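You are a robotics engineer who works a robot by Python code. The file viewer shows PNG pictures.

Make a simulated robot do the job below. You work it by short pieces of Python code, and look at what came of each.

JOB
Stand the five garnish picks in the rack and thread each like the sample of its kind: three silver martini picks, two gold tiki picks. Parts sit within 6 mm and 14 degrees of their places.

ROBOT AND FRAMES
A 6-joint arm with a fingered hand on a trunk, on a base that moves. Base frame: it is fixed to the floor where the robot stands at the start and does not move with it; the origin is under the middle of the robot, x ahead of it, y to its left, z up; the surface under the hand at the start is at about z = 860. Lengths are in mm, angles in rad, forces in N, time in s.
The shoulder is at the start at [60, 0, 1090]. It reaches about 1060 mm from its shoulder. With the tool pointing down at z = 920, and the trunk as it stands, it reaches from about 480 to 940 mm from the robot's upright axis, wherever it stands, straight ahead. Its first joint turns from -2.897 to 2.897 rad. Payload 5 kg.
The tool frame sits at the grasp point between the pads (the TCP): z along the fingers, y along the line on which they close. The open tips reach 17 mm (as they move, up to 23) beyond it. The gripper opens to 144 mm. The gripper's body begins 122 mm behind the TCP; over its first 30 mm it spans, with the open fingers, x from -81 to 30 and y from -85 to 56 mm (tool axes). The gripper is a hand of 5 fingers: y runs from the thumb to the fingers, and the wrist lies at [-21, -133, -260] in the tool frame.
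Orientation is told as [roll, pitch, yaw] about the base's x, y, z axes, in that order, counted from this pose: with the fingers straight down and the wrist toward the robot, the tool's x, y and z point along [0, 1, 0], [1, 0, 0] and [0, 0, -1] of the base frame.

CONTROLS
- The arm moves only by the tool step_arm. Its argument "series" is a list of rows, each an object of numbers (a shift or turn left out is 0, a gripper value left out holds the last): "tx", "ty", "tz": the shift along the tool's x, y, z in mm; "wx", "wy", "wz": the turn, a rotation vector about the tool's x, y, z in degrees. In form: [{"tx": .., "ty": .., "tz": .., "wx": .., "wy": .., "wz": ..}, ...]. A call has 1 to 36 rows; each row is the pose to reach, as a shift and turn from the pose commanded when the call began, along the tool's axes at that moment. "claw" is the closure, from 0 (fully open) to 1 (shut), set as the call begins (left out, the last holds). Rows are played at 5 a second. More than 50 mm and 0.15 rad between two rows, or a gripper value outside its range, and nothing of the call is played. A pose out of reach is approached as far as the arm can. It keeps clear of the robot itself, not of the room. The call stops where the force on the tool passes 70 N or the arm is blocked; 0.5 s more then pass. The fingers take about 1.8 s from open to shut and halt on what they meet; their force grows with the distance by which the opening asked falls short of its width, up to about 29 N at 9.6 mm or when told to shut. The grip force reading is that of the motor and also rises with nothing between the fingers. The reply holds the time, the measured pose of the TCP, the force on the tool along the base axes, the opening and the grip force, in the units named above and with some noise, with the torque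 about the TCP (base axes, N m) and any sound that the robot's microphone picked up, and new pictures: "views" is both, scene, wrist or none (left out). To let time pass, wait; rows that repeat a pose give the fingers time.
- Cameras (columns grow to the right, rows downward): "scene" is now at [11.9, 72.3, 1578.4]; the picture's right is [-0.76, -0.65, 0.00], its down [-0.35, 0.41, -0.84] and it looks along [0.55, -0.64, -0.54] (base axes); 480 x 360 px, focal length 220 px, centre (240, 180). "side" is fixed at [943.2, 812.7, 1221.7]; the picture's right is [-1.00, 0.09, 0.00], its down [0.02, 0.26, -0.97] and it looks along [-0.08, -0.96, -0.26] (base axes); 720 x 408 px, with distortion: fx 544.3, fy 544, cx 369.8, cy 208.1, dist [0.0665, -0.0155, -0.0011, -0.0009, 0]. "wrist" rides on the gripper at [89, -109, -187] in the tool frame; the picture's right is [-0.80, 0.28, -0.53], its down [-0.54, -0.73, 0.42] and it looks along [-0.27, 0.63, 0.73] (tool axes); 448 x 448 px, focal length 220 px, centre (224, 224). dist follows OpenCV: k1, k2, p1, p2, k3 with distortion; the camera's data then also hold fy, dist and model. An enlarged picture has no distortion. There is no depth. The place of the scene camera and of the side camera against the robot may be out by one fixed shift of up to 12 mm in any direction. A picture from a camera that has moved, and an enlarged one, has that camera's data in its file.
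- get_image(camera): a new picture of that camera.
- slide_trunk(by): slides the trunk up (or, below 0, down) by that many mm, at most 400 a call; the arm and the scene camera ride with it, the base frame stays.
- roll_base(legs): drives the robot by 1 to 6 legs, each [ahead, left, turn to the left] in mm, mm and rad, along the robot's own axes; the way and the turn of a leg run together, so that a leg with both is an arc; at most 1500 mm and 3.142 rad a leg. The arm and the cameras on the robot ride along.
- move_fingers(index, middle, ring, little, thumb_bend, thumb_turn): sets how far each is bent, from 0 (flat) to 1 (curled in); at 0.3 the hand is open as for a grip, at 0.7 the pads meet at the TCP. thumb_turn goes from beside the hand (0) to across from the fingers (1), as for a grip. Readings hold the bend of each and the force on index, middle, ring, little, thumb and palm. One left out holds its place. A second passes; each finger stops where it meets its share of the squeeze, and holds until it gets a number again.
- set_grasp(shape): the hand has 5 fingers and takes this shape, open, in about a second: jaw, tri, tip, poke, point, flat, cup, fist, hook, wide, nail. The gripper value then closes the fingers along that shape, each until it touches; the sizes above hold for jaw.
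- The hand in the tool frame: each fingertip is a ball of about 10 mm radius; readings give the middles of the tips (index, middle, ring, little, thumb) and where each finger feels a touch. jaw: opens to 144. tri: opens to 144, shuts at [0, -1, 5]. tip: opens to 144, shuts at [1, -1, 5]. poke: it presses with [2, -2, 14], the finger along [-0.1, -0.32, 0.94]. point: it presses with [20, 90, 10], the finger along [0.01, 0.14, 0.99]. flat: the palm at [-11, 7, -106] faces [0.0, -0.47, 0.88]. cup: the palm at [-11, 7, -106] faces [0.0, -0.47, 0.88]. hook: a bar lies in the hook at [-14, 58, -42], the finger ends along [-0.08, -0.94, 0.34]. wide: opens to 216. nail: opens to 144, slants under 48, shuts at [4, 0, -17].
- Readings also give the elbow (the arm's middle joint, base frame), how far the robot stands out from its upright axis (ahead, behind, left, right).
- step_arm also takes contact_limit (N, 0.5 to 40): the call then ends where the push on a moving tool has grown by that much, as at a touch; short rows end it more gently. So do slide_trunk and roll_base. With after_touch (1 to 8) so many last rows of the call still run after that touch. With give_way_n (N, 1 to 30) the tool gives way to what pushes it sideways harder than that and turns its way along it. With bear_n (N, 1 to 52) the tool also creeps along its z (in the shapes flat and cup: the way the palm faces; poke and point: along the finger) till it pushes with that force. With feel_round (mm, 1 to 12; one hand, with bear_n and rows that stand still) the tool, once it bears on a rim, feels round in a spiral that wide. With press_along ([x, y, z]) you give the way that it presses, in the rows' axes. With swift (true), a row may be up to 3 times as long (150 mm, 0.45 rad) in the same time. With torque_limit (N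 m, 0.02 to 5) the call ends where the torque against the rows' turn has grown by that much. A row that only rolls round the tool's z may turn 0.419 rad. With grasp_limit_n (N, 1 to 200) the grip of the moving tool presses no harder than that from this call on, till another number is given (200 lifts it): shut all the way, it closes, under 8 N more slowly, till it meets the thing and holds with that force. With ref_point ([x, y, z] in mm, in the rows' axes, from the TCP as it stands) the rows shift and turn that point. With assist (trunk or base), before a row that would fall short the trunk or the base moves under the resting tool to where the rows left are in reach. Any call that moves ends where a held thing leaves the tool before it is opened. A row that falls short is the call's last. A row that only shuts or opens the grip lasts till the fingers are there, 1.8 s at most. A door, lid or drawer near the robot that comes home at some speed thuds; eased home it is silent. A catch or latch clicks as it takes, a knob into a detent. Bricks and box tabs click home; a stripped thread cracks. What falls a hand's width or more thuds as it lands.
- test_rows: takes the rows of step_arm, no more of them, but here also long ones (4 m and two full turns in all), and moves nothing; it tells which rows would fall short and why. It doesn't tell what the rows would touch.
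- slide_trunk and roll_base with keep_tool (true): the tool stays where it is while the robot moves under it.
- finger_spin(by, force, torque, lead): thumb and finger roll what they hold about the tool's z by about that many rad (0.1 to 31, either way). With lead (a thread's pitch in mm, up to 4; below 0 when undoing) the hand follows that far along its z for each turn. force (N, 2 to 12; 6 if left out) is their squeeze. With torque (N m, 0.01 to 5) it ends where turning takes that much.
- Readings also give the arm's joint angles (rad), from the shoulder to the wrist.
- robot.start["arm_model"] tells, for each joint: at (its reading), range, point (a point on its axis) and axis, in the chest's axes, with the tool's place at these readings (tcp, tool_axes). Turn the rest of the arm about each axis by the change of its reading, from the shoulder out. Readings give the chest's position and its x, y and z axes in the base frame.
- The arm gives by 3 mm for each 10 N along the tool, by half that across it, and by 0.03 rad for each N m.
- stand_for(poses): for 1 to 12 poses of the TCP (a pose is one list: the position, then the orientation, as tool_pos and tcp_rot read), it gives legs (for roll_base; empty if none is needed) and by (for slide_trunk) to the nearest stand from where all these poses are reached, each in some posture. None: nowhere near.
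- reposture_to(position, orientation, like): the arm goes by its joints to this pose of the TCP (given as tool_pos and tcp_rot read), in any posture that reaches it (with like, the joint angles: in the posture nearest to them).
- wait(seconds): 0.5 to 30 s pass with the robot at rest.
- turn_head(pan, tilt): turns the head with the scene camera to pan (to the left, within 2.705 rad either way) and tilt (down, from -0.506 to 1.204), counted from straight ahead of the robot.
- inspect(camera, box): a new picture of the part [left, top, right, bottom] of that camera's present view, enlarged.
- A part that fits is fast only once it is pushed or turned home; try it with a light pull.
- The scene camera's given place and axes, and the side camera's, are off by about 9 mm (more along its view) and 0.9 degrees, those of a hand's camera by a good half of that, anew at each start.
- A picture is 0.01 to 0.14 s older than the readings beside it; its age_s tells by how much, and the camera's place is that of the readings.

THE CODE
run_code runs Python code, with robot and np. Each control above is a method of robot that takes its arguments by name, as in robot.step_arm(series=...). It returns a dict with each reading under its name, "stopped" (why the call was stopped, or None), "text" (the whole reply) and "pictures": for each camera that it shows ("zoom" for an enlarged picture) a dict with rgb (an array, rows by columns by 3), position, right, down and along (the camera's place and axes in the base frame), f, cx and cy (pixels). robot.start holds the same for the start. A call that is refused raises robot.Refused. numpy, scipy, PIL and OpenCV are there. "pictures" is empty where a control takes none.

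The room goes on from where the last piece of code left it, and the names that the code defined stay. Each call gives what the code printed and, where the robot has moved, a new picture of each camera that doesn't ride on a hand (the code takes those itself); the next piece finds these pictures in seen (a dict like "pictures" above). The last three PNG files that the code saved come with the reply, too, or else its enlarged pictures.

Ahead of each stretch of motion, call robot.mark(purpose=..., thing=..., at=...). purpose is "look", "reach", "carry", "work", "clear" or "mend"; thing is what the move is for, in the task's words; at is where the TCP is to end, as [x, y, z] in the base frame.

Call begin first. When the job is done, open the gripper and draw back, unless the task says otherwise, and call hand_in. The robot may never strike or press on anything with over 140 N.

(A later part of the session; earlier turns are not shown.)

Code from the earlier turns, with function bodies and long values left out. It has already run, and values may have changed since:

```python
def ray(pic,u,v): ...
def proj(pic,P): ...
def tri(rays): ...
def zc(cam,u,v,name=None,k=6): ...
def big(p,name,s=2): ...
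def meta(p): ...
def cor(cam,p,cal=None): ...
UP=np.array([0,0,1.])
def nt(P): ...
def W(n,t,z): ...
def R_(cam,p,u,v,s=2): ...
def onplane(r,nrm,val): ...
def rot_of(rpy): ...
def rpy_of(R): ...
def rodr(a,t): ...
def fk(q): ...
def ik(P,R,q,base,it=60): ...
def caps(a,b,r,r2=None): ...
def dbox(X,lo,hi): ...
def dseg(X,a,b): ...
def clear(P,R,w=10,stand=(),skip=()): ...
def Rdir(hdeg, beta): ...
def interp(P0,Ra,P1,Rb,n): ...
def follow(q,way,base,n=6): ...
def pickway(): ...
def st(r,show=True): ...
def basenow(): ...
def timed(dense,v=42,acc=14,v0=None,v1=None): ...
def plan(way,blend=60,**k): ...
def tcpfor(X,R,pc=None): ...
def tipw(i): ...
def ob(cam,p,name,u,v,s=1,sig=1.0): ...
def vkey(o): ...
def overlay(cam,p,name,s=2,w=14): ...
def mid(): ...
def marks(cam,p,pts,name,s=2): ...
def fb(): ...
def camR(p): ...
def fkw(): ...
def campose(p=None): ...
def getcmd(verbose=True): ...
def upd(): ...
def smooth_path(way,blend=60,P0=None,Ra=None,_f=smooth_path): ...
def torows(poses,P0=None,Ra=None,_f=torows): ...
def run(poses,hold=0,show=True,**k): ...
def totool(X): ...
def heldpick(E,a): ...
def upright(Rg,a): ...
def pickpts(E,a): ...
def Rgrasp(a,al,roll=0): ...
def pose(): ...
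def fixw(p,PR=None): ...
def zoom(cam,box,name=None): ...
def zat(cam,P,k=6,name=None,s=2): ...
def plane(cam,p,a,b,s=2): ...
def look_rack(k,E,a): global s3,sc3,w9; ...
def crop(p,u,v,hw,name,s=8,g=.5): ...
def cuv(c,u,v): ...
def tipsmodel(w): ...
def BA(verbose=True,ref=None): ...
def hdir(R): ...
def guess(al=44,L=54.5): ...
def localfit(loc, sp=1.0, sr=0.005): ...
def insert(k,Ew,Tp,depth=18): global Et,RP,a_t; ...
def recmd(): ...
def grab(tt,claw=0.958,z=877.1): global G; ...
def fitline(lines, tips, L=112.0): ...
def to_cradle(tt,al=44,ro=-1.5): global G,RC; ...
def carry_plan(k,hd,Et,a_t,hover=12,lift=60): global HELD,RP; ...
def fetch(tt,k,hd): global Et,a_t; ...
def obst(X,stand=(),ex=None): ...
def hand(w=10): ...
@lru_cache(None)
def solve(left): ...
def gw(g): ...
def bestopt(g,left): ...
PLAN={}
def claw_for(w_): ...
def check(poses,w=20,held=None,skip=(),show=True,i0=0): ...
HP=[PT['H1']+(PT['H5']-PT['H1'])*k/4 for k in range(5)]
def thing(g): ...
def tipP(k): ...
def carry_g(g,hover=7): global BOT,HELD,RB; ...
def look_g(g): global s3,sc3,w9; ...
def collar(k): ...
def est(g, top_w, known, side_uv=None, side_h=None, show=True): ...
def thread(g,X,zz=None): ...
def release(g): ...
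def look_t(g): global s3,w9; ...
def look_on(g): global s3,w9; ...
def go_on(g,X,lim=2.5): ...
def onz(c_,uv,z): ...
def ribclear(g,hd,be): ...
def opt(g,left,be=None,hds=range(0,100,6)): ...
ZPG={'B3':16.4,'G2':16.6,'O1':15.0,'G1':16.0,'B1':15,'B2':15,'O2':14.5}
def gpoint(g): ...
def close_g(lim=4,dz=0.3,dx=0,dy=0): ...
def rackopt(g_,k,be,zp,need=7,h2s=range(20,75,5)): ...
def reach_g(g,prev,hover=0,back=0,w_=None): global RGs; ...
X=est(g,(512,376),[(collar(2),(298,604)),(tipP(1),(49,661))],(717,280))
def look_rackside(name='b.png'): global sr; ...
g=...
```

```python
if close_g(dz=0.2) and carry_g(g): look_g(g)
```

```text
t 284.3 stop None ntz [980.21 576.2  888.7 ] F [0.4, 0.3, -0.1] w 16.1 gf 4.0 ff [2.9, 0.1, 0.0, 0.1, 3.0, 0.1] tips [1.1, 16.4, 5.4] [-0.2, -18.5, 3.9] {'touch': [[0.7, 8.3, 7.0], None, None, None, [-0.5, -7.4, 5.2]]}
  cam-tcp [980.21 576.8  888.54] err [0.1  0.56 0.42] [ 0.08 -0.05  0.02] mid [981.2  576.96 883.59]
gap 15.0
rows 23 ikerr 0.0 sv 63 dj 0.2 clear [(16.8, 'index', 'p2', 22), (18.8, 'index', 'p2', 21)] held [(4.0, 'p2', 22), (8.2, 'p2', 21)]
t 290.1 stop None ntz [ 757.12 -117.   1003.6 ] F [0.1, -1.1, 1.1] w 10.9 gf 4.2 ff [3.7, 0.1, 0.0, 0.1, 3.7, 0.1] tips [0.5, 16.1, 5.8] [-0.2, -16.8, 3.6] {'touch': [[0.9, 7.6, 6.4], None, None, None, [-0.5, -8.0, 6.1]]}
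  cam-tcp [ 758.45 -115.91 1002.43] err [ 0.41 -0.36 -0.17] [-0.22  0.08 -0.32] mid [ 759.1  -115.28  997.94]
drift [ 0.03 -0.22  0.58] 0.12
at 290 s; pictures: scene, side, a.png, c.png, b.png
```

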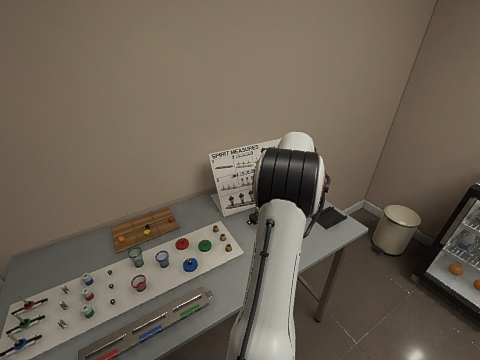

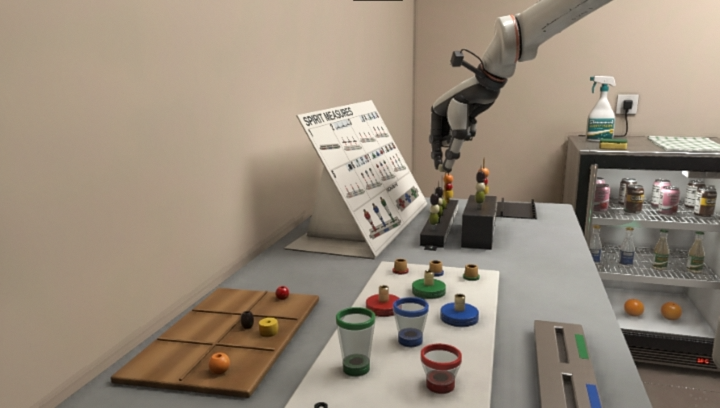

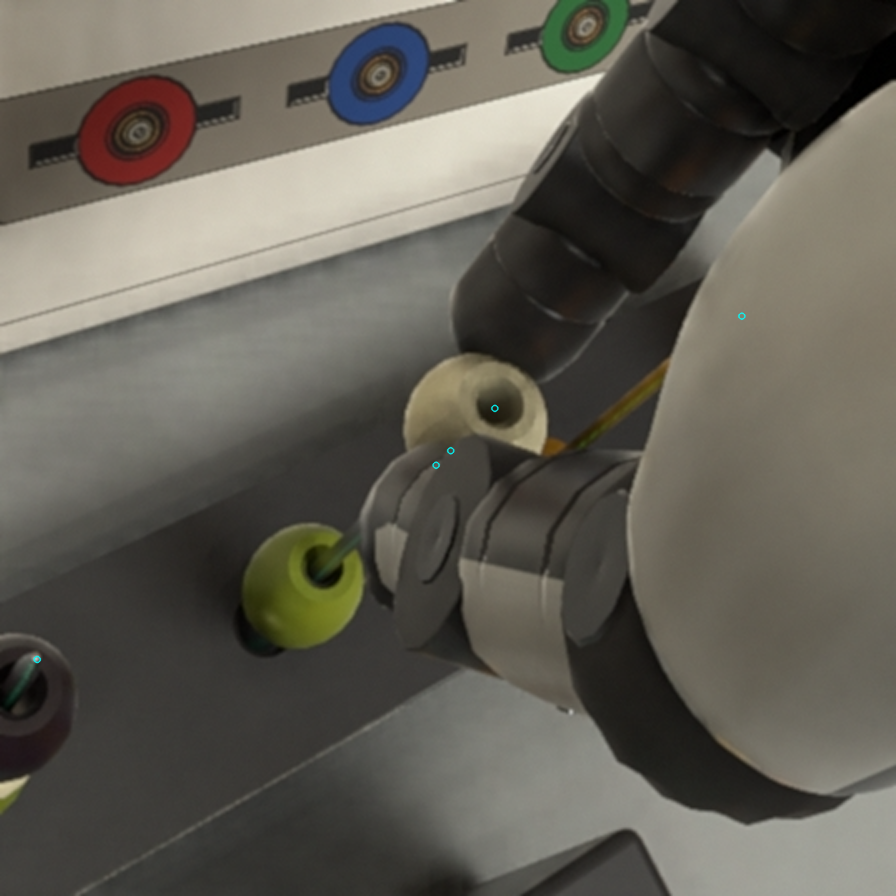

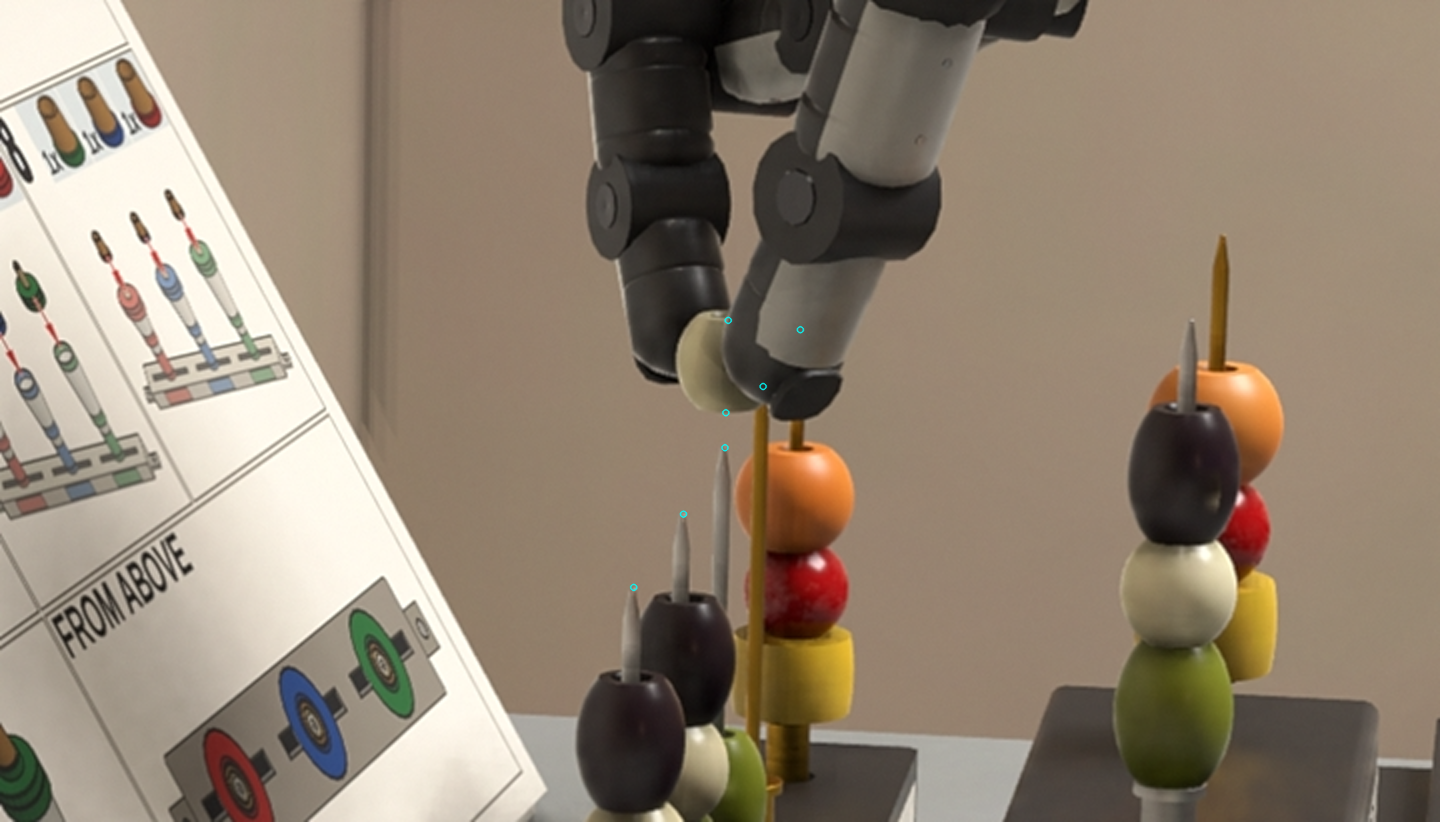

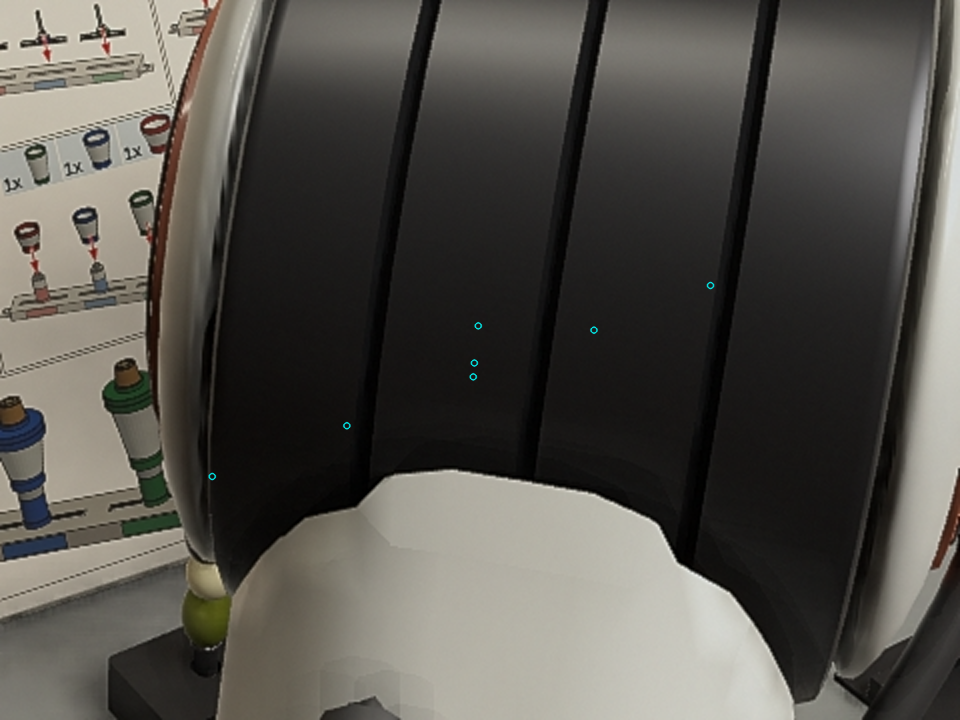

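```python
X=est(g,(499,404),[(collar(2)+UP*24.2,(325,566)),(tipP(1),(36,658))],(730,315))
r=go_on(g,X)
```

```text
hand [-0.41 -0.08  0.45] seat [-0.28  0.61 -0.34] bottom-tip [-0.29 -0.58  7.3 ] res [-0.1  0.2  0.6  0.2 -0.6 -0.2 -0.1  0.1]
t 293.2 stop None ntz [ 757.91 -115.66  948.  ] F [-0.3, -0.3, -0.1] w 10.9 gf 4.1 ff [3.7, 0.1, 0.0, 0.0, 3.7, 0.0] tips [0.5, 16.1, 5.8] [-0.2, -16.8, 3.6] {'touch': [[1.3, 8.0, 7.0], None, None, None, [0.8, -8.3, 5.4]]}
  cam-tcp [ 757.76 -116.01  948.43] err [-0.52 -1.02  0.54] [-0.24  0.08 -0.27] mid [ 759.35 -114.71  943.23]
at 293 s; pictures: scene, side, c.png, a.png
```

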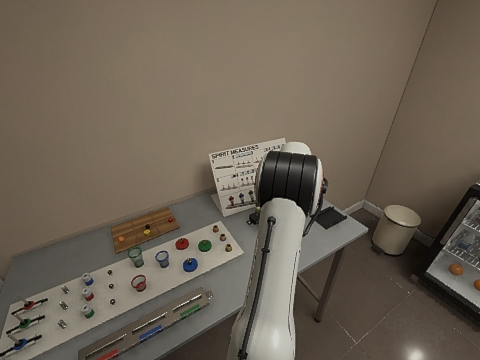

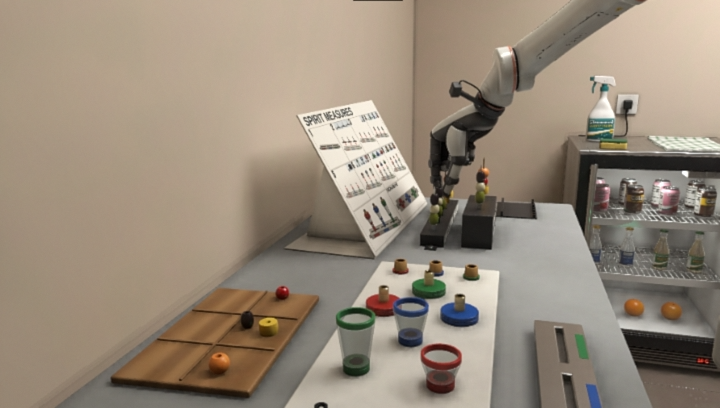

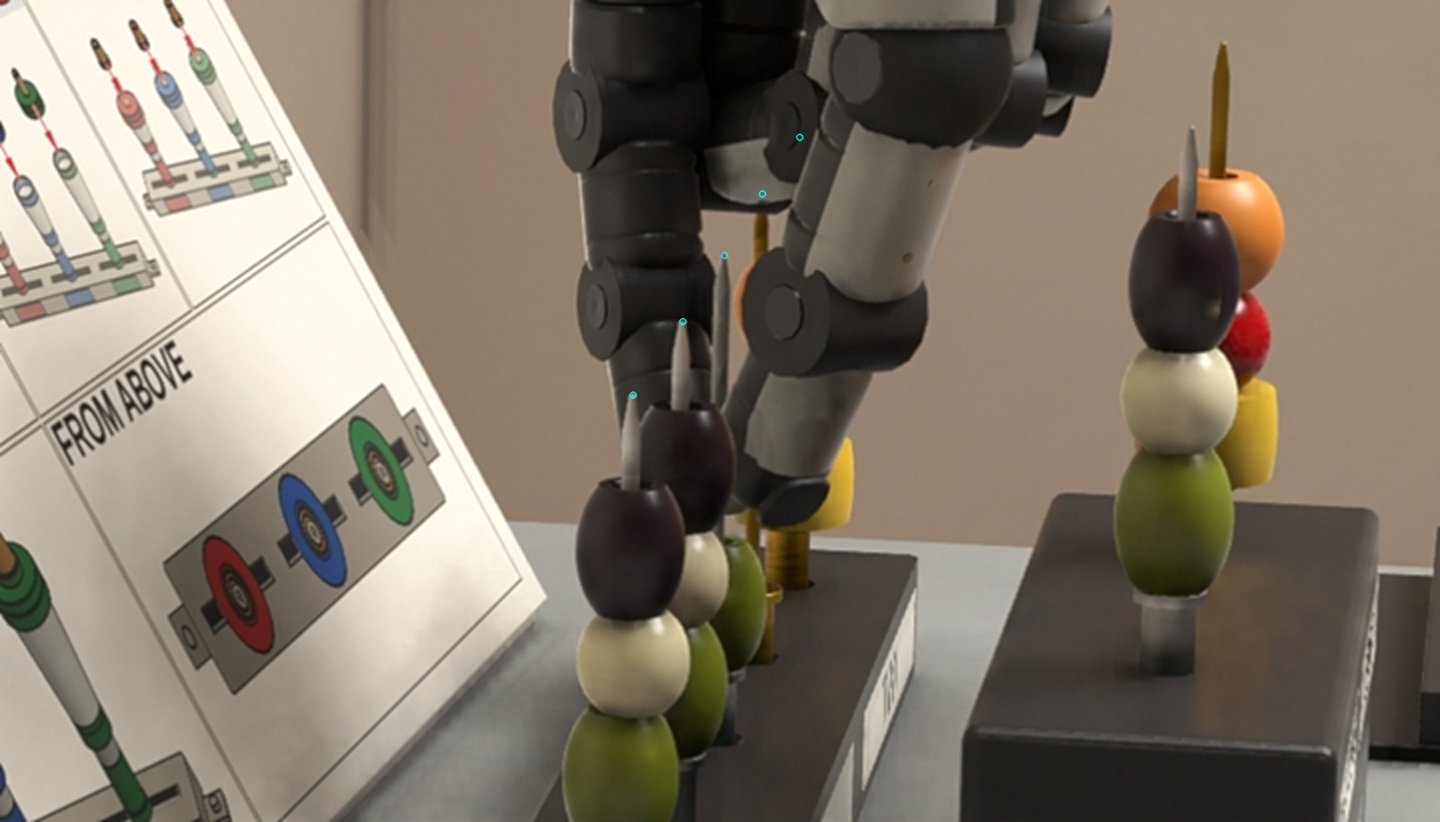

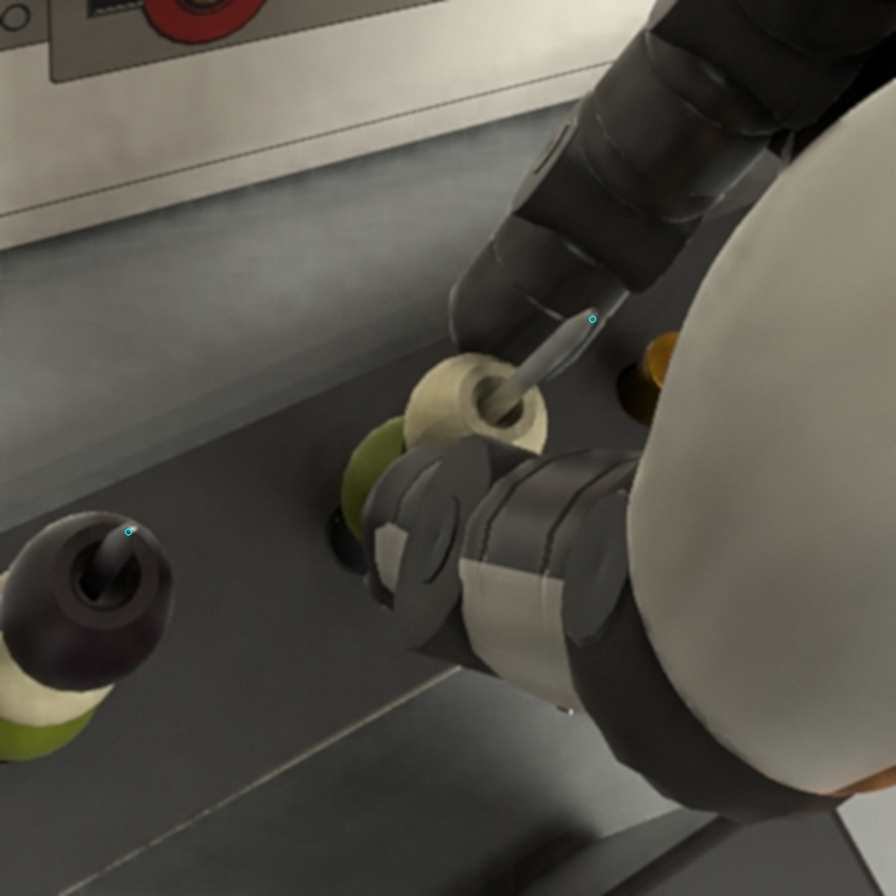

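```python
ZPG['Y2']=13.5
if release(g):
    prev,g=g,'Y2'
    rackopt('Y2',3,10,13.5,h2s=range(25,65,5))
    if reach_g(g,prev): look_rackside(); look_t(g)
```

```text
t 294.9 stop None ntz [ 758.07 -115.5   948.1 ] F [0.4, -1.0, -0.6] w 24.1 gf 0.0 ff [0.0, 0.0, 0.0, 0.1, 0.0, 0.0] tips [-0.5, 24.4, 5.4] [-0.2, -24.8, 4.6] {}
  cam-tcp [ 757.81 -115.84  948.4 ] err [-0.47 -0.85  0.51] [-0.23  0.08 -0.27] mid [ 759.35 -115.44  942.88]
10 [(25, np.float64(942.0), ('curl', 'p4')), (30, np.float64(942.0), ('curl', 'p4')), (35, np.float64(942.0), ('curl', 'p4')), (40, np.float64(942.0), ('curl', 'p4')), (45, np.float64(944.0), ('curl', 'p4')), (50, np.float64(944.0), ('curl', 'p4')), (55, np.float64(944.0), ('curl', 'p4')), (60, np.float64(944.0), ('curl', 'p4'))]
rows 22 ikerr 0.0 sv 65 dj 0.22 clear [(12.3, 'index', 'B2', 21), (12.4, 'index', 'B2', 20)] held [(99,)]
leaves at z 1028.0 1029.0 16.0
t 300.3 stop None ntz [913.28 458.   887.7 ] F [-0.1, 0.1, -0.4] w 29.4 gf 0.1 ff [0.1, 0.0, 0.0, 0.0, 0.0, 0.0] tips [0.2, 23.7, 5.0] [0.5, -27.1, 4.5] {}
  cam-tcp [913.44 457.99 888.05] err [ 0.   -0.46  0.42] [-0.11 -0.17 -0.23] mid [914.42 459.2  883.01]
drift [-0.01  0.35  0.34] 0.11
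at 300 s; pictures: scene, side, b.png, a.png, c.png
```

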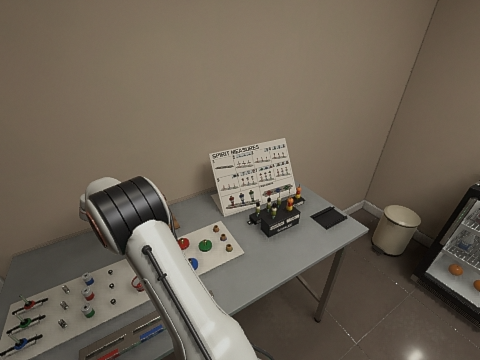

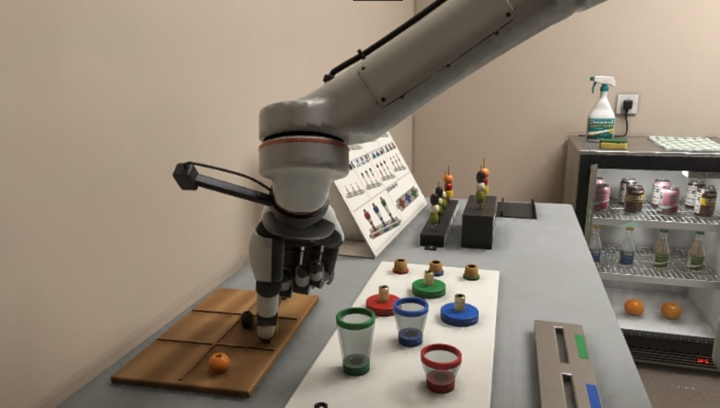

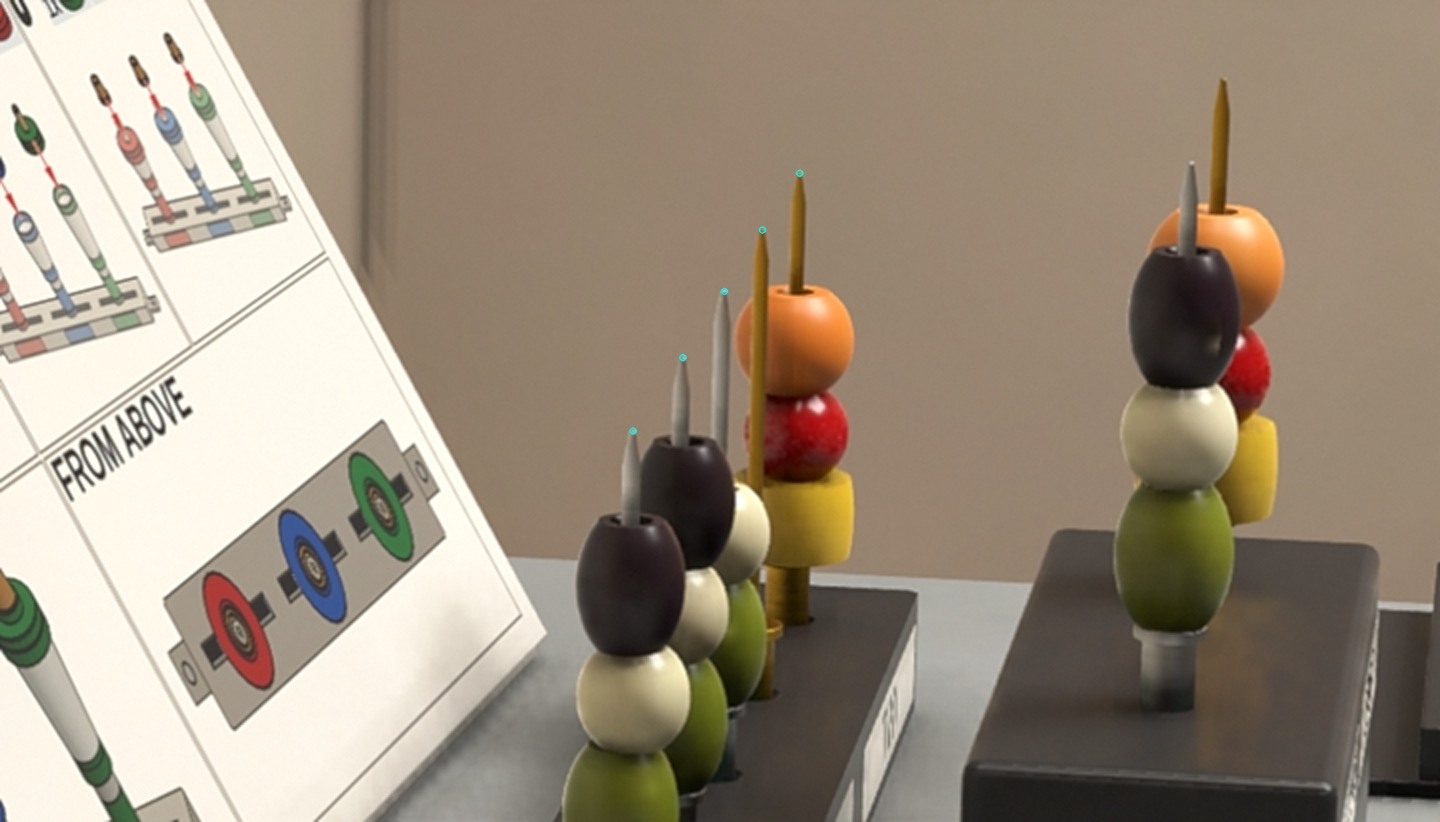

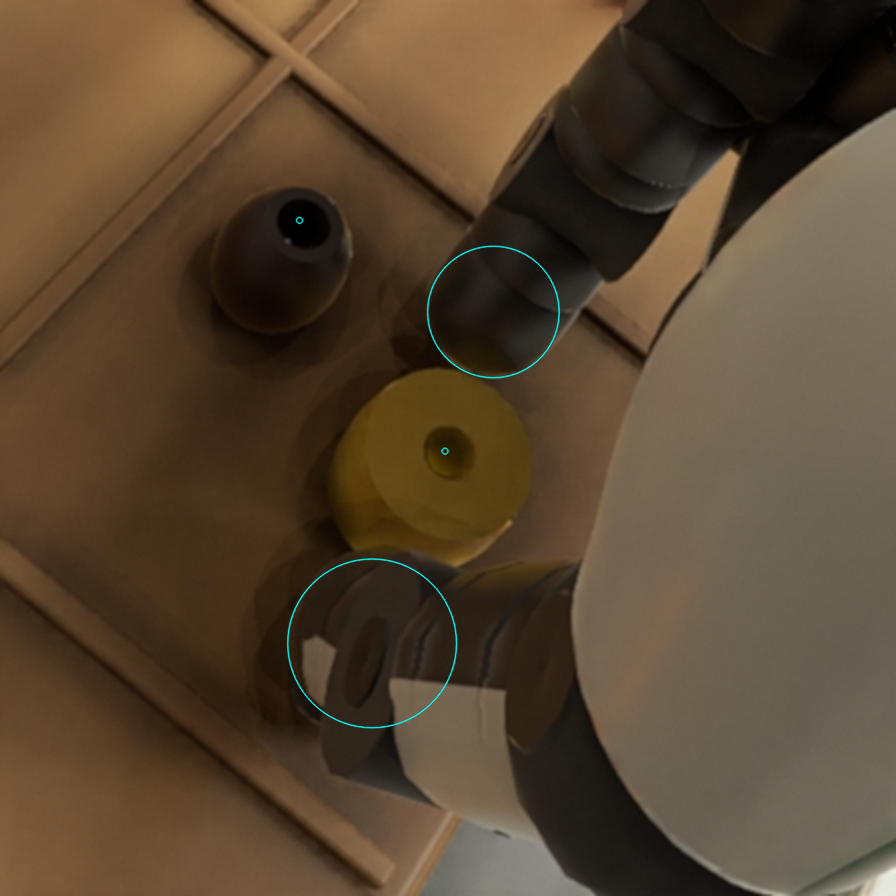

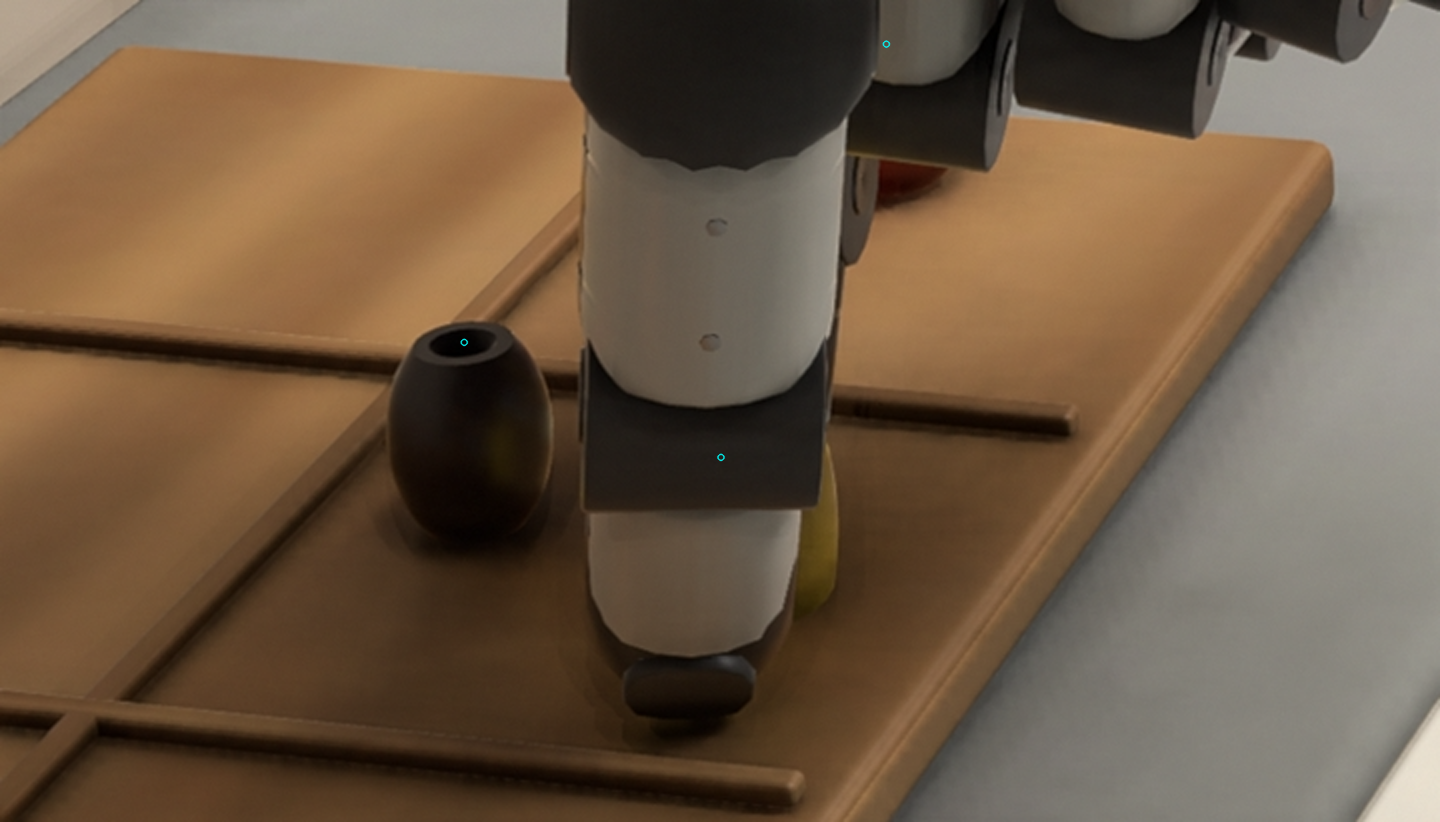

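```python
if close_g(dz=-0.4,dx=-.5) and carry_g(g): look_g(g)
```

```text
t 301.4 stop None ntz [912.17 459.94 886.7 ] F [0.1, 0.1, 2.2] w 16.9 gf 3.4 ff [4.4, 0.1, 0.1, 0.1, 5.5, 0.0] tips [0.3, 19.0, 5.2] [0.1, -21.4, 4.9] {'touch': [[-0.2, 11.1, 6.2], None, None, None, [-1.0, -14.3, 8.1]]}
  cam-tcp [912.32 459.32 887.93] err [-0.65  1.28  0.94] [-0.07 -0.25 -0.17] mid [913.95 458.54 882.04]
gap 20.4
rows 21 ikerr 0.0 sv 65 dj 0.22 clear [(18.0, 'thumb', 'p3', 20), (19.9, 'index', 'p3', 19)] held [(4.0, 'p3', 20), (8.5, 'p3', 19)]
t 306.6 stop None ntz [ 758.25 -175.62 1002.3 ] F [0.3, 0.7, 0.4] w 17.3 gf 4.6 ff [4.3, 0.0, 0.1, 0.0, 4.3, 0.0] tips [0.3, 19.0, 5.2] [-0.2, -21.5, 4.3] {'touch': [[-0.1, 11.9, 5.9], None, None, None, [0.9, -11.9, 5.8]]}
  cam-tcp [ 758.73 -176.64 1001.68] err [ 0.32 -0.99  0.13] [ 0.08  0.1  -0.01] mid [ 758.94 -174.9   996.86]
drift [-0.68 -0.36  0.43] 0.15
at 307 s; pictures: scene, side, a.png, c.png, b.png
```

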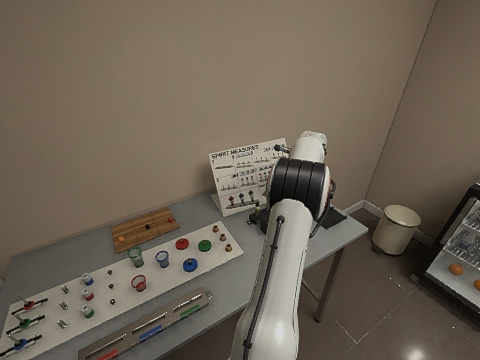

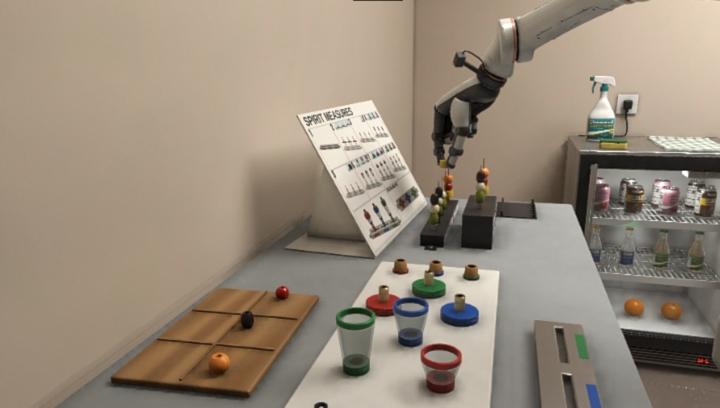

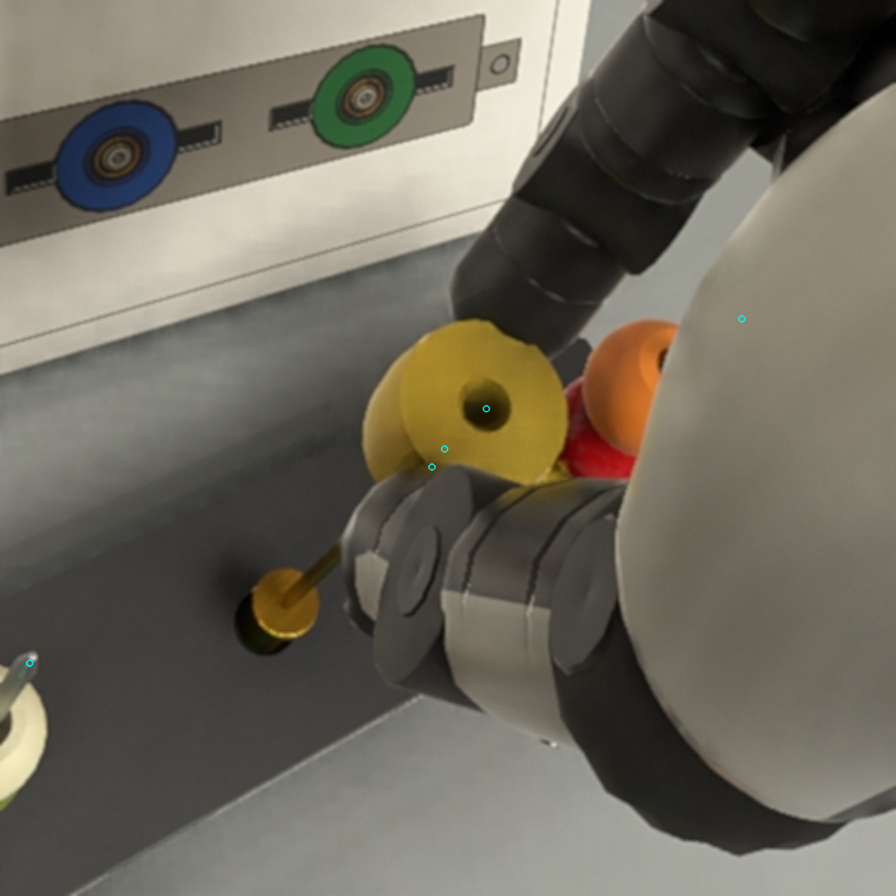

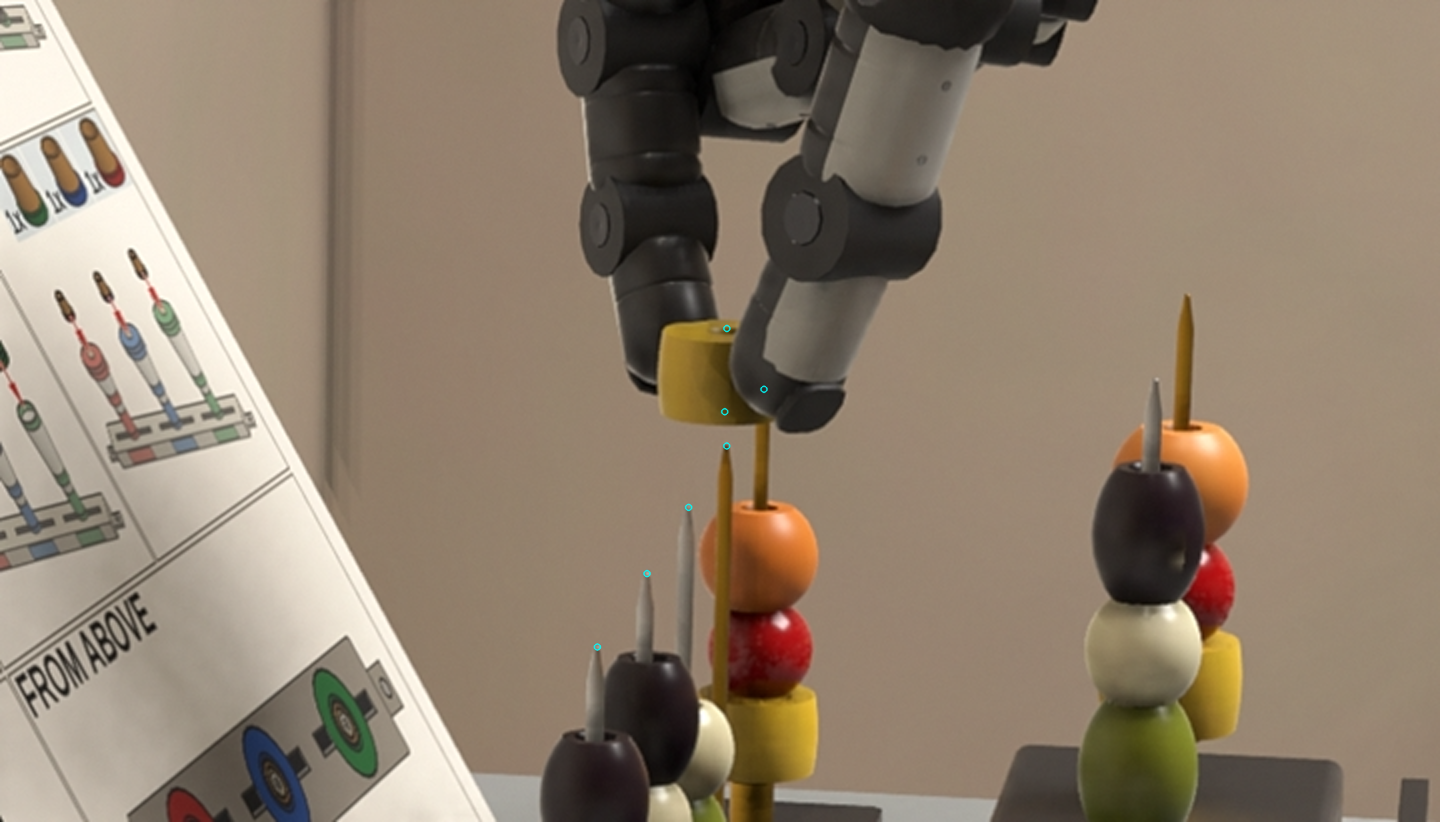

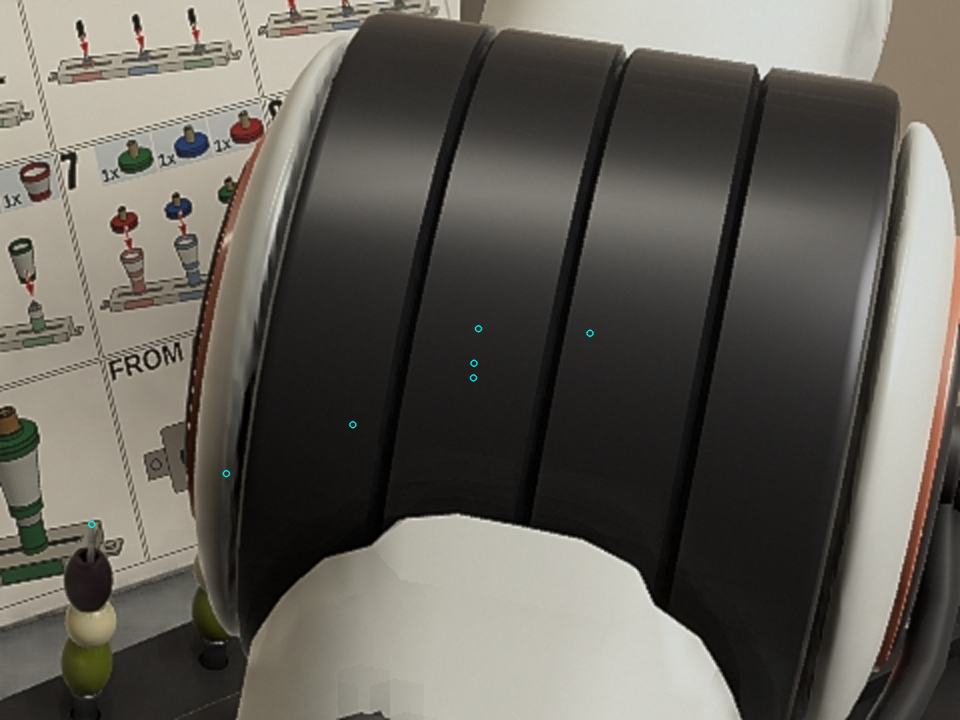

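```python
X=est(g,(486,405),[(collar(3),(286,603)),(tipP(2),(34,656))],(724,329))
r=go_on(g,X)
```

```text
hand [-0.37  0.67 -0.24] seat [ 0.26  0.43 -0.04] bottom-tip [0.62 0.78 6.53] res [-0.3 -0.3  0.5  0.7 -0.2  0.1  0.8  0.1]
t 309.5 stop None ntz [ 758.2  -176.38  947.  ] F [0.2, -0.1, 0.7] w 17.3 gf 4.0 ff [4.3, 0.1, 0.0, 0.0, 4.4, 0.1] tips [0.3, 19.0, 5.2] [-0.2, -21.5, 4.3] {'touch': [[-0.2, 11.4, 5.8], None, None, None, [0.3, -12.5, 6.2]]}
  cam-tcp [ 757.67 -176.75  947.09] err [-0.49 -0.39 -0.35] [ 0.1   0.33 -0.11] mid [ 758.69 -175.61  942.75]
at 310 s; pictures: scene, side, c.png, a.png
```

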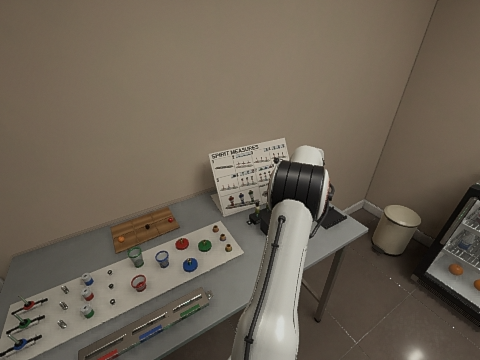

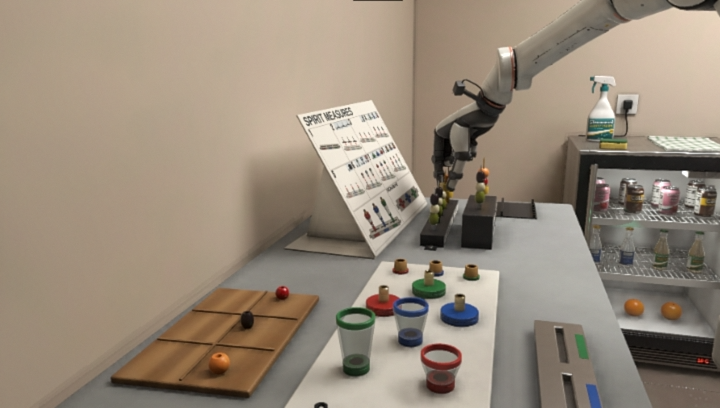

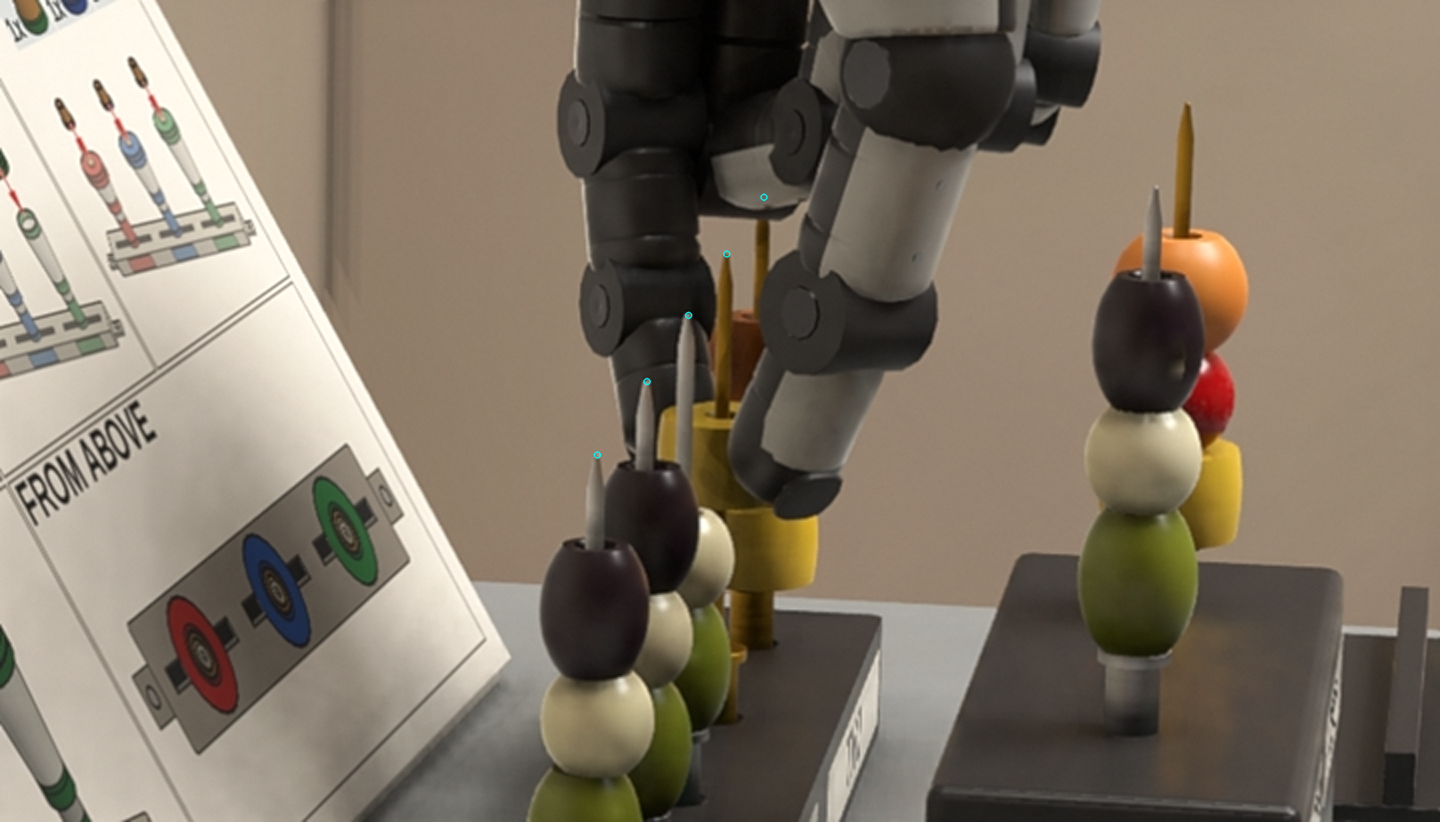

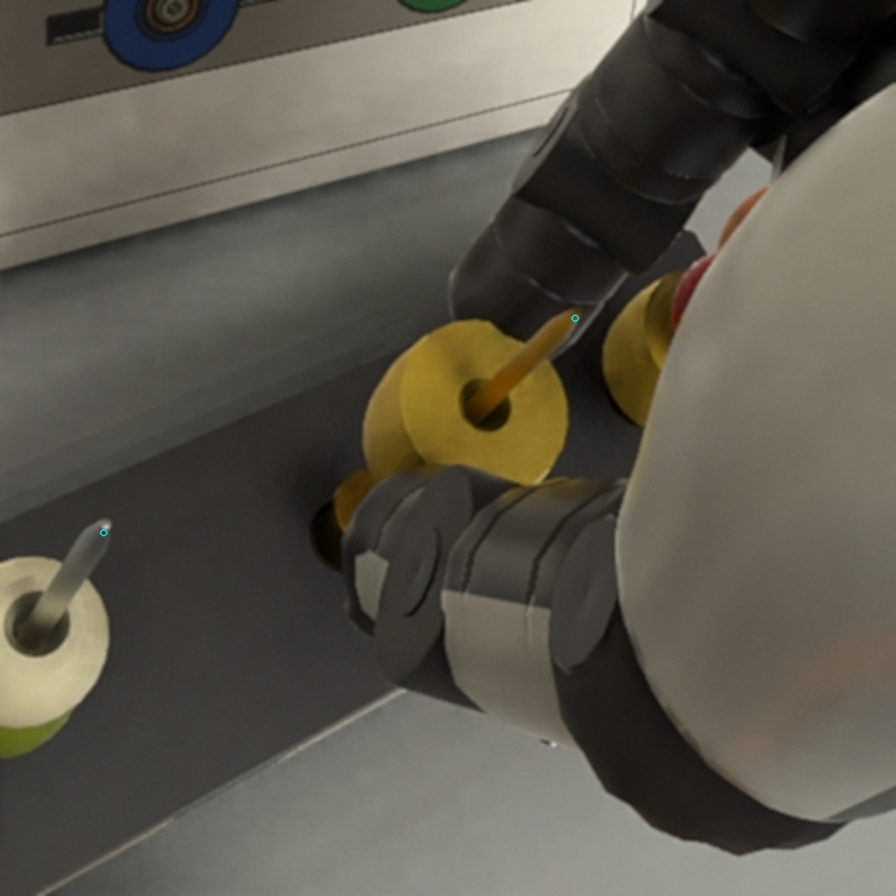

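```python
if release(g):
    prev,g=g,'B2'
    if reach_g(g,prev,w_=30): look_rackside(); look_t(g)
```

```text
t 311.0 stop None ntz [ 758.36 -176.54  946.9 ] F [0.5, -0.5, 0.9] w 29.9 gf 0.1 ff [0.0, 0.1, 0.0, 0.1, 0.1, 0.0] tips [0.3, 27.0, 5.6] [0.1, -26.5, 5.4] {}
  cam-tcp [ 757.71 -176.88  946.95] err [-0.44 -0.51 -0.49] [ 0.11  0.32 -0.13] mid [ 760.07 -176.83  942.05]
rows 23 ikerr 0.0 sv 65 dj 0.21 clear [(14.7, 'curl', 'p4', 0), (26.3, 'index', 'p4', 1)] held [(99,)]
leaves at z 1029.0 1029.0 18.5
t 316.6 stop None ntz [947.98 449.98 890.6 ] F [0.1, 0.3, 0.2] w 25.4 gf 0.0 ff [0.0, 0.0, 0.0, 0.0, 0.0, 0.0] tips [-0.1, 24.3, 5.5] [-0.2, -25.3, 3.8] {}
  cam-tcp [949.02 449.65 889.53] err [ 1.08 -0.87  0.39] [ 0.15  0.29 -0.34] mid [948.82 450.06 884.49]
drift [-0.3   0.24  0.39] 0.18
at 317 s; pictures: scene, side, b.png, a.png, c.png
```

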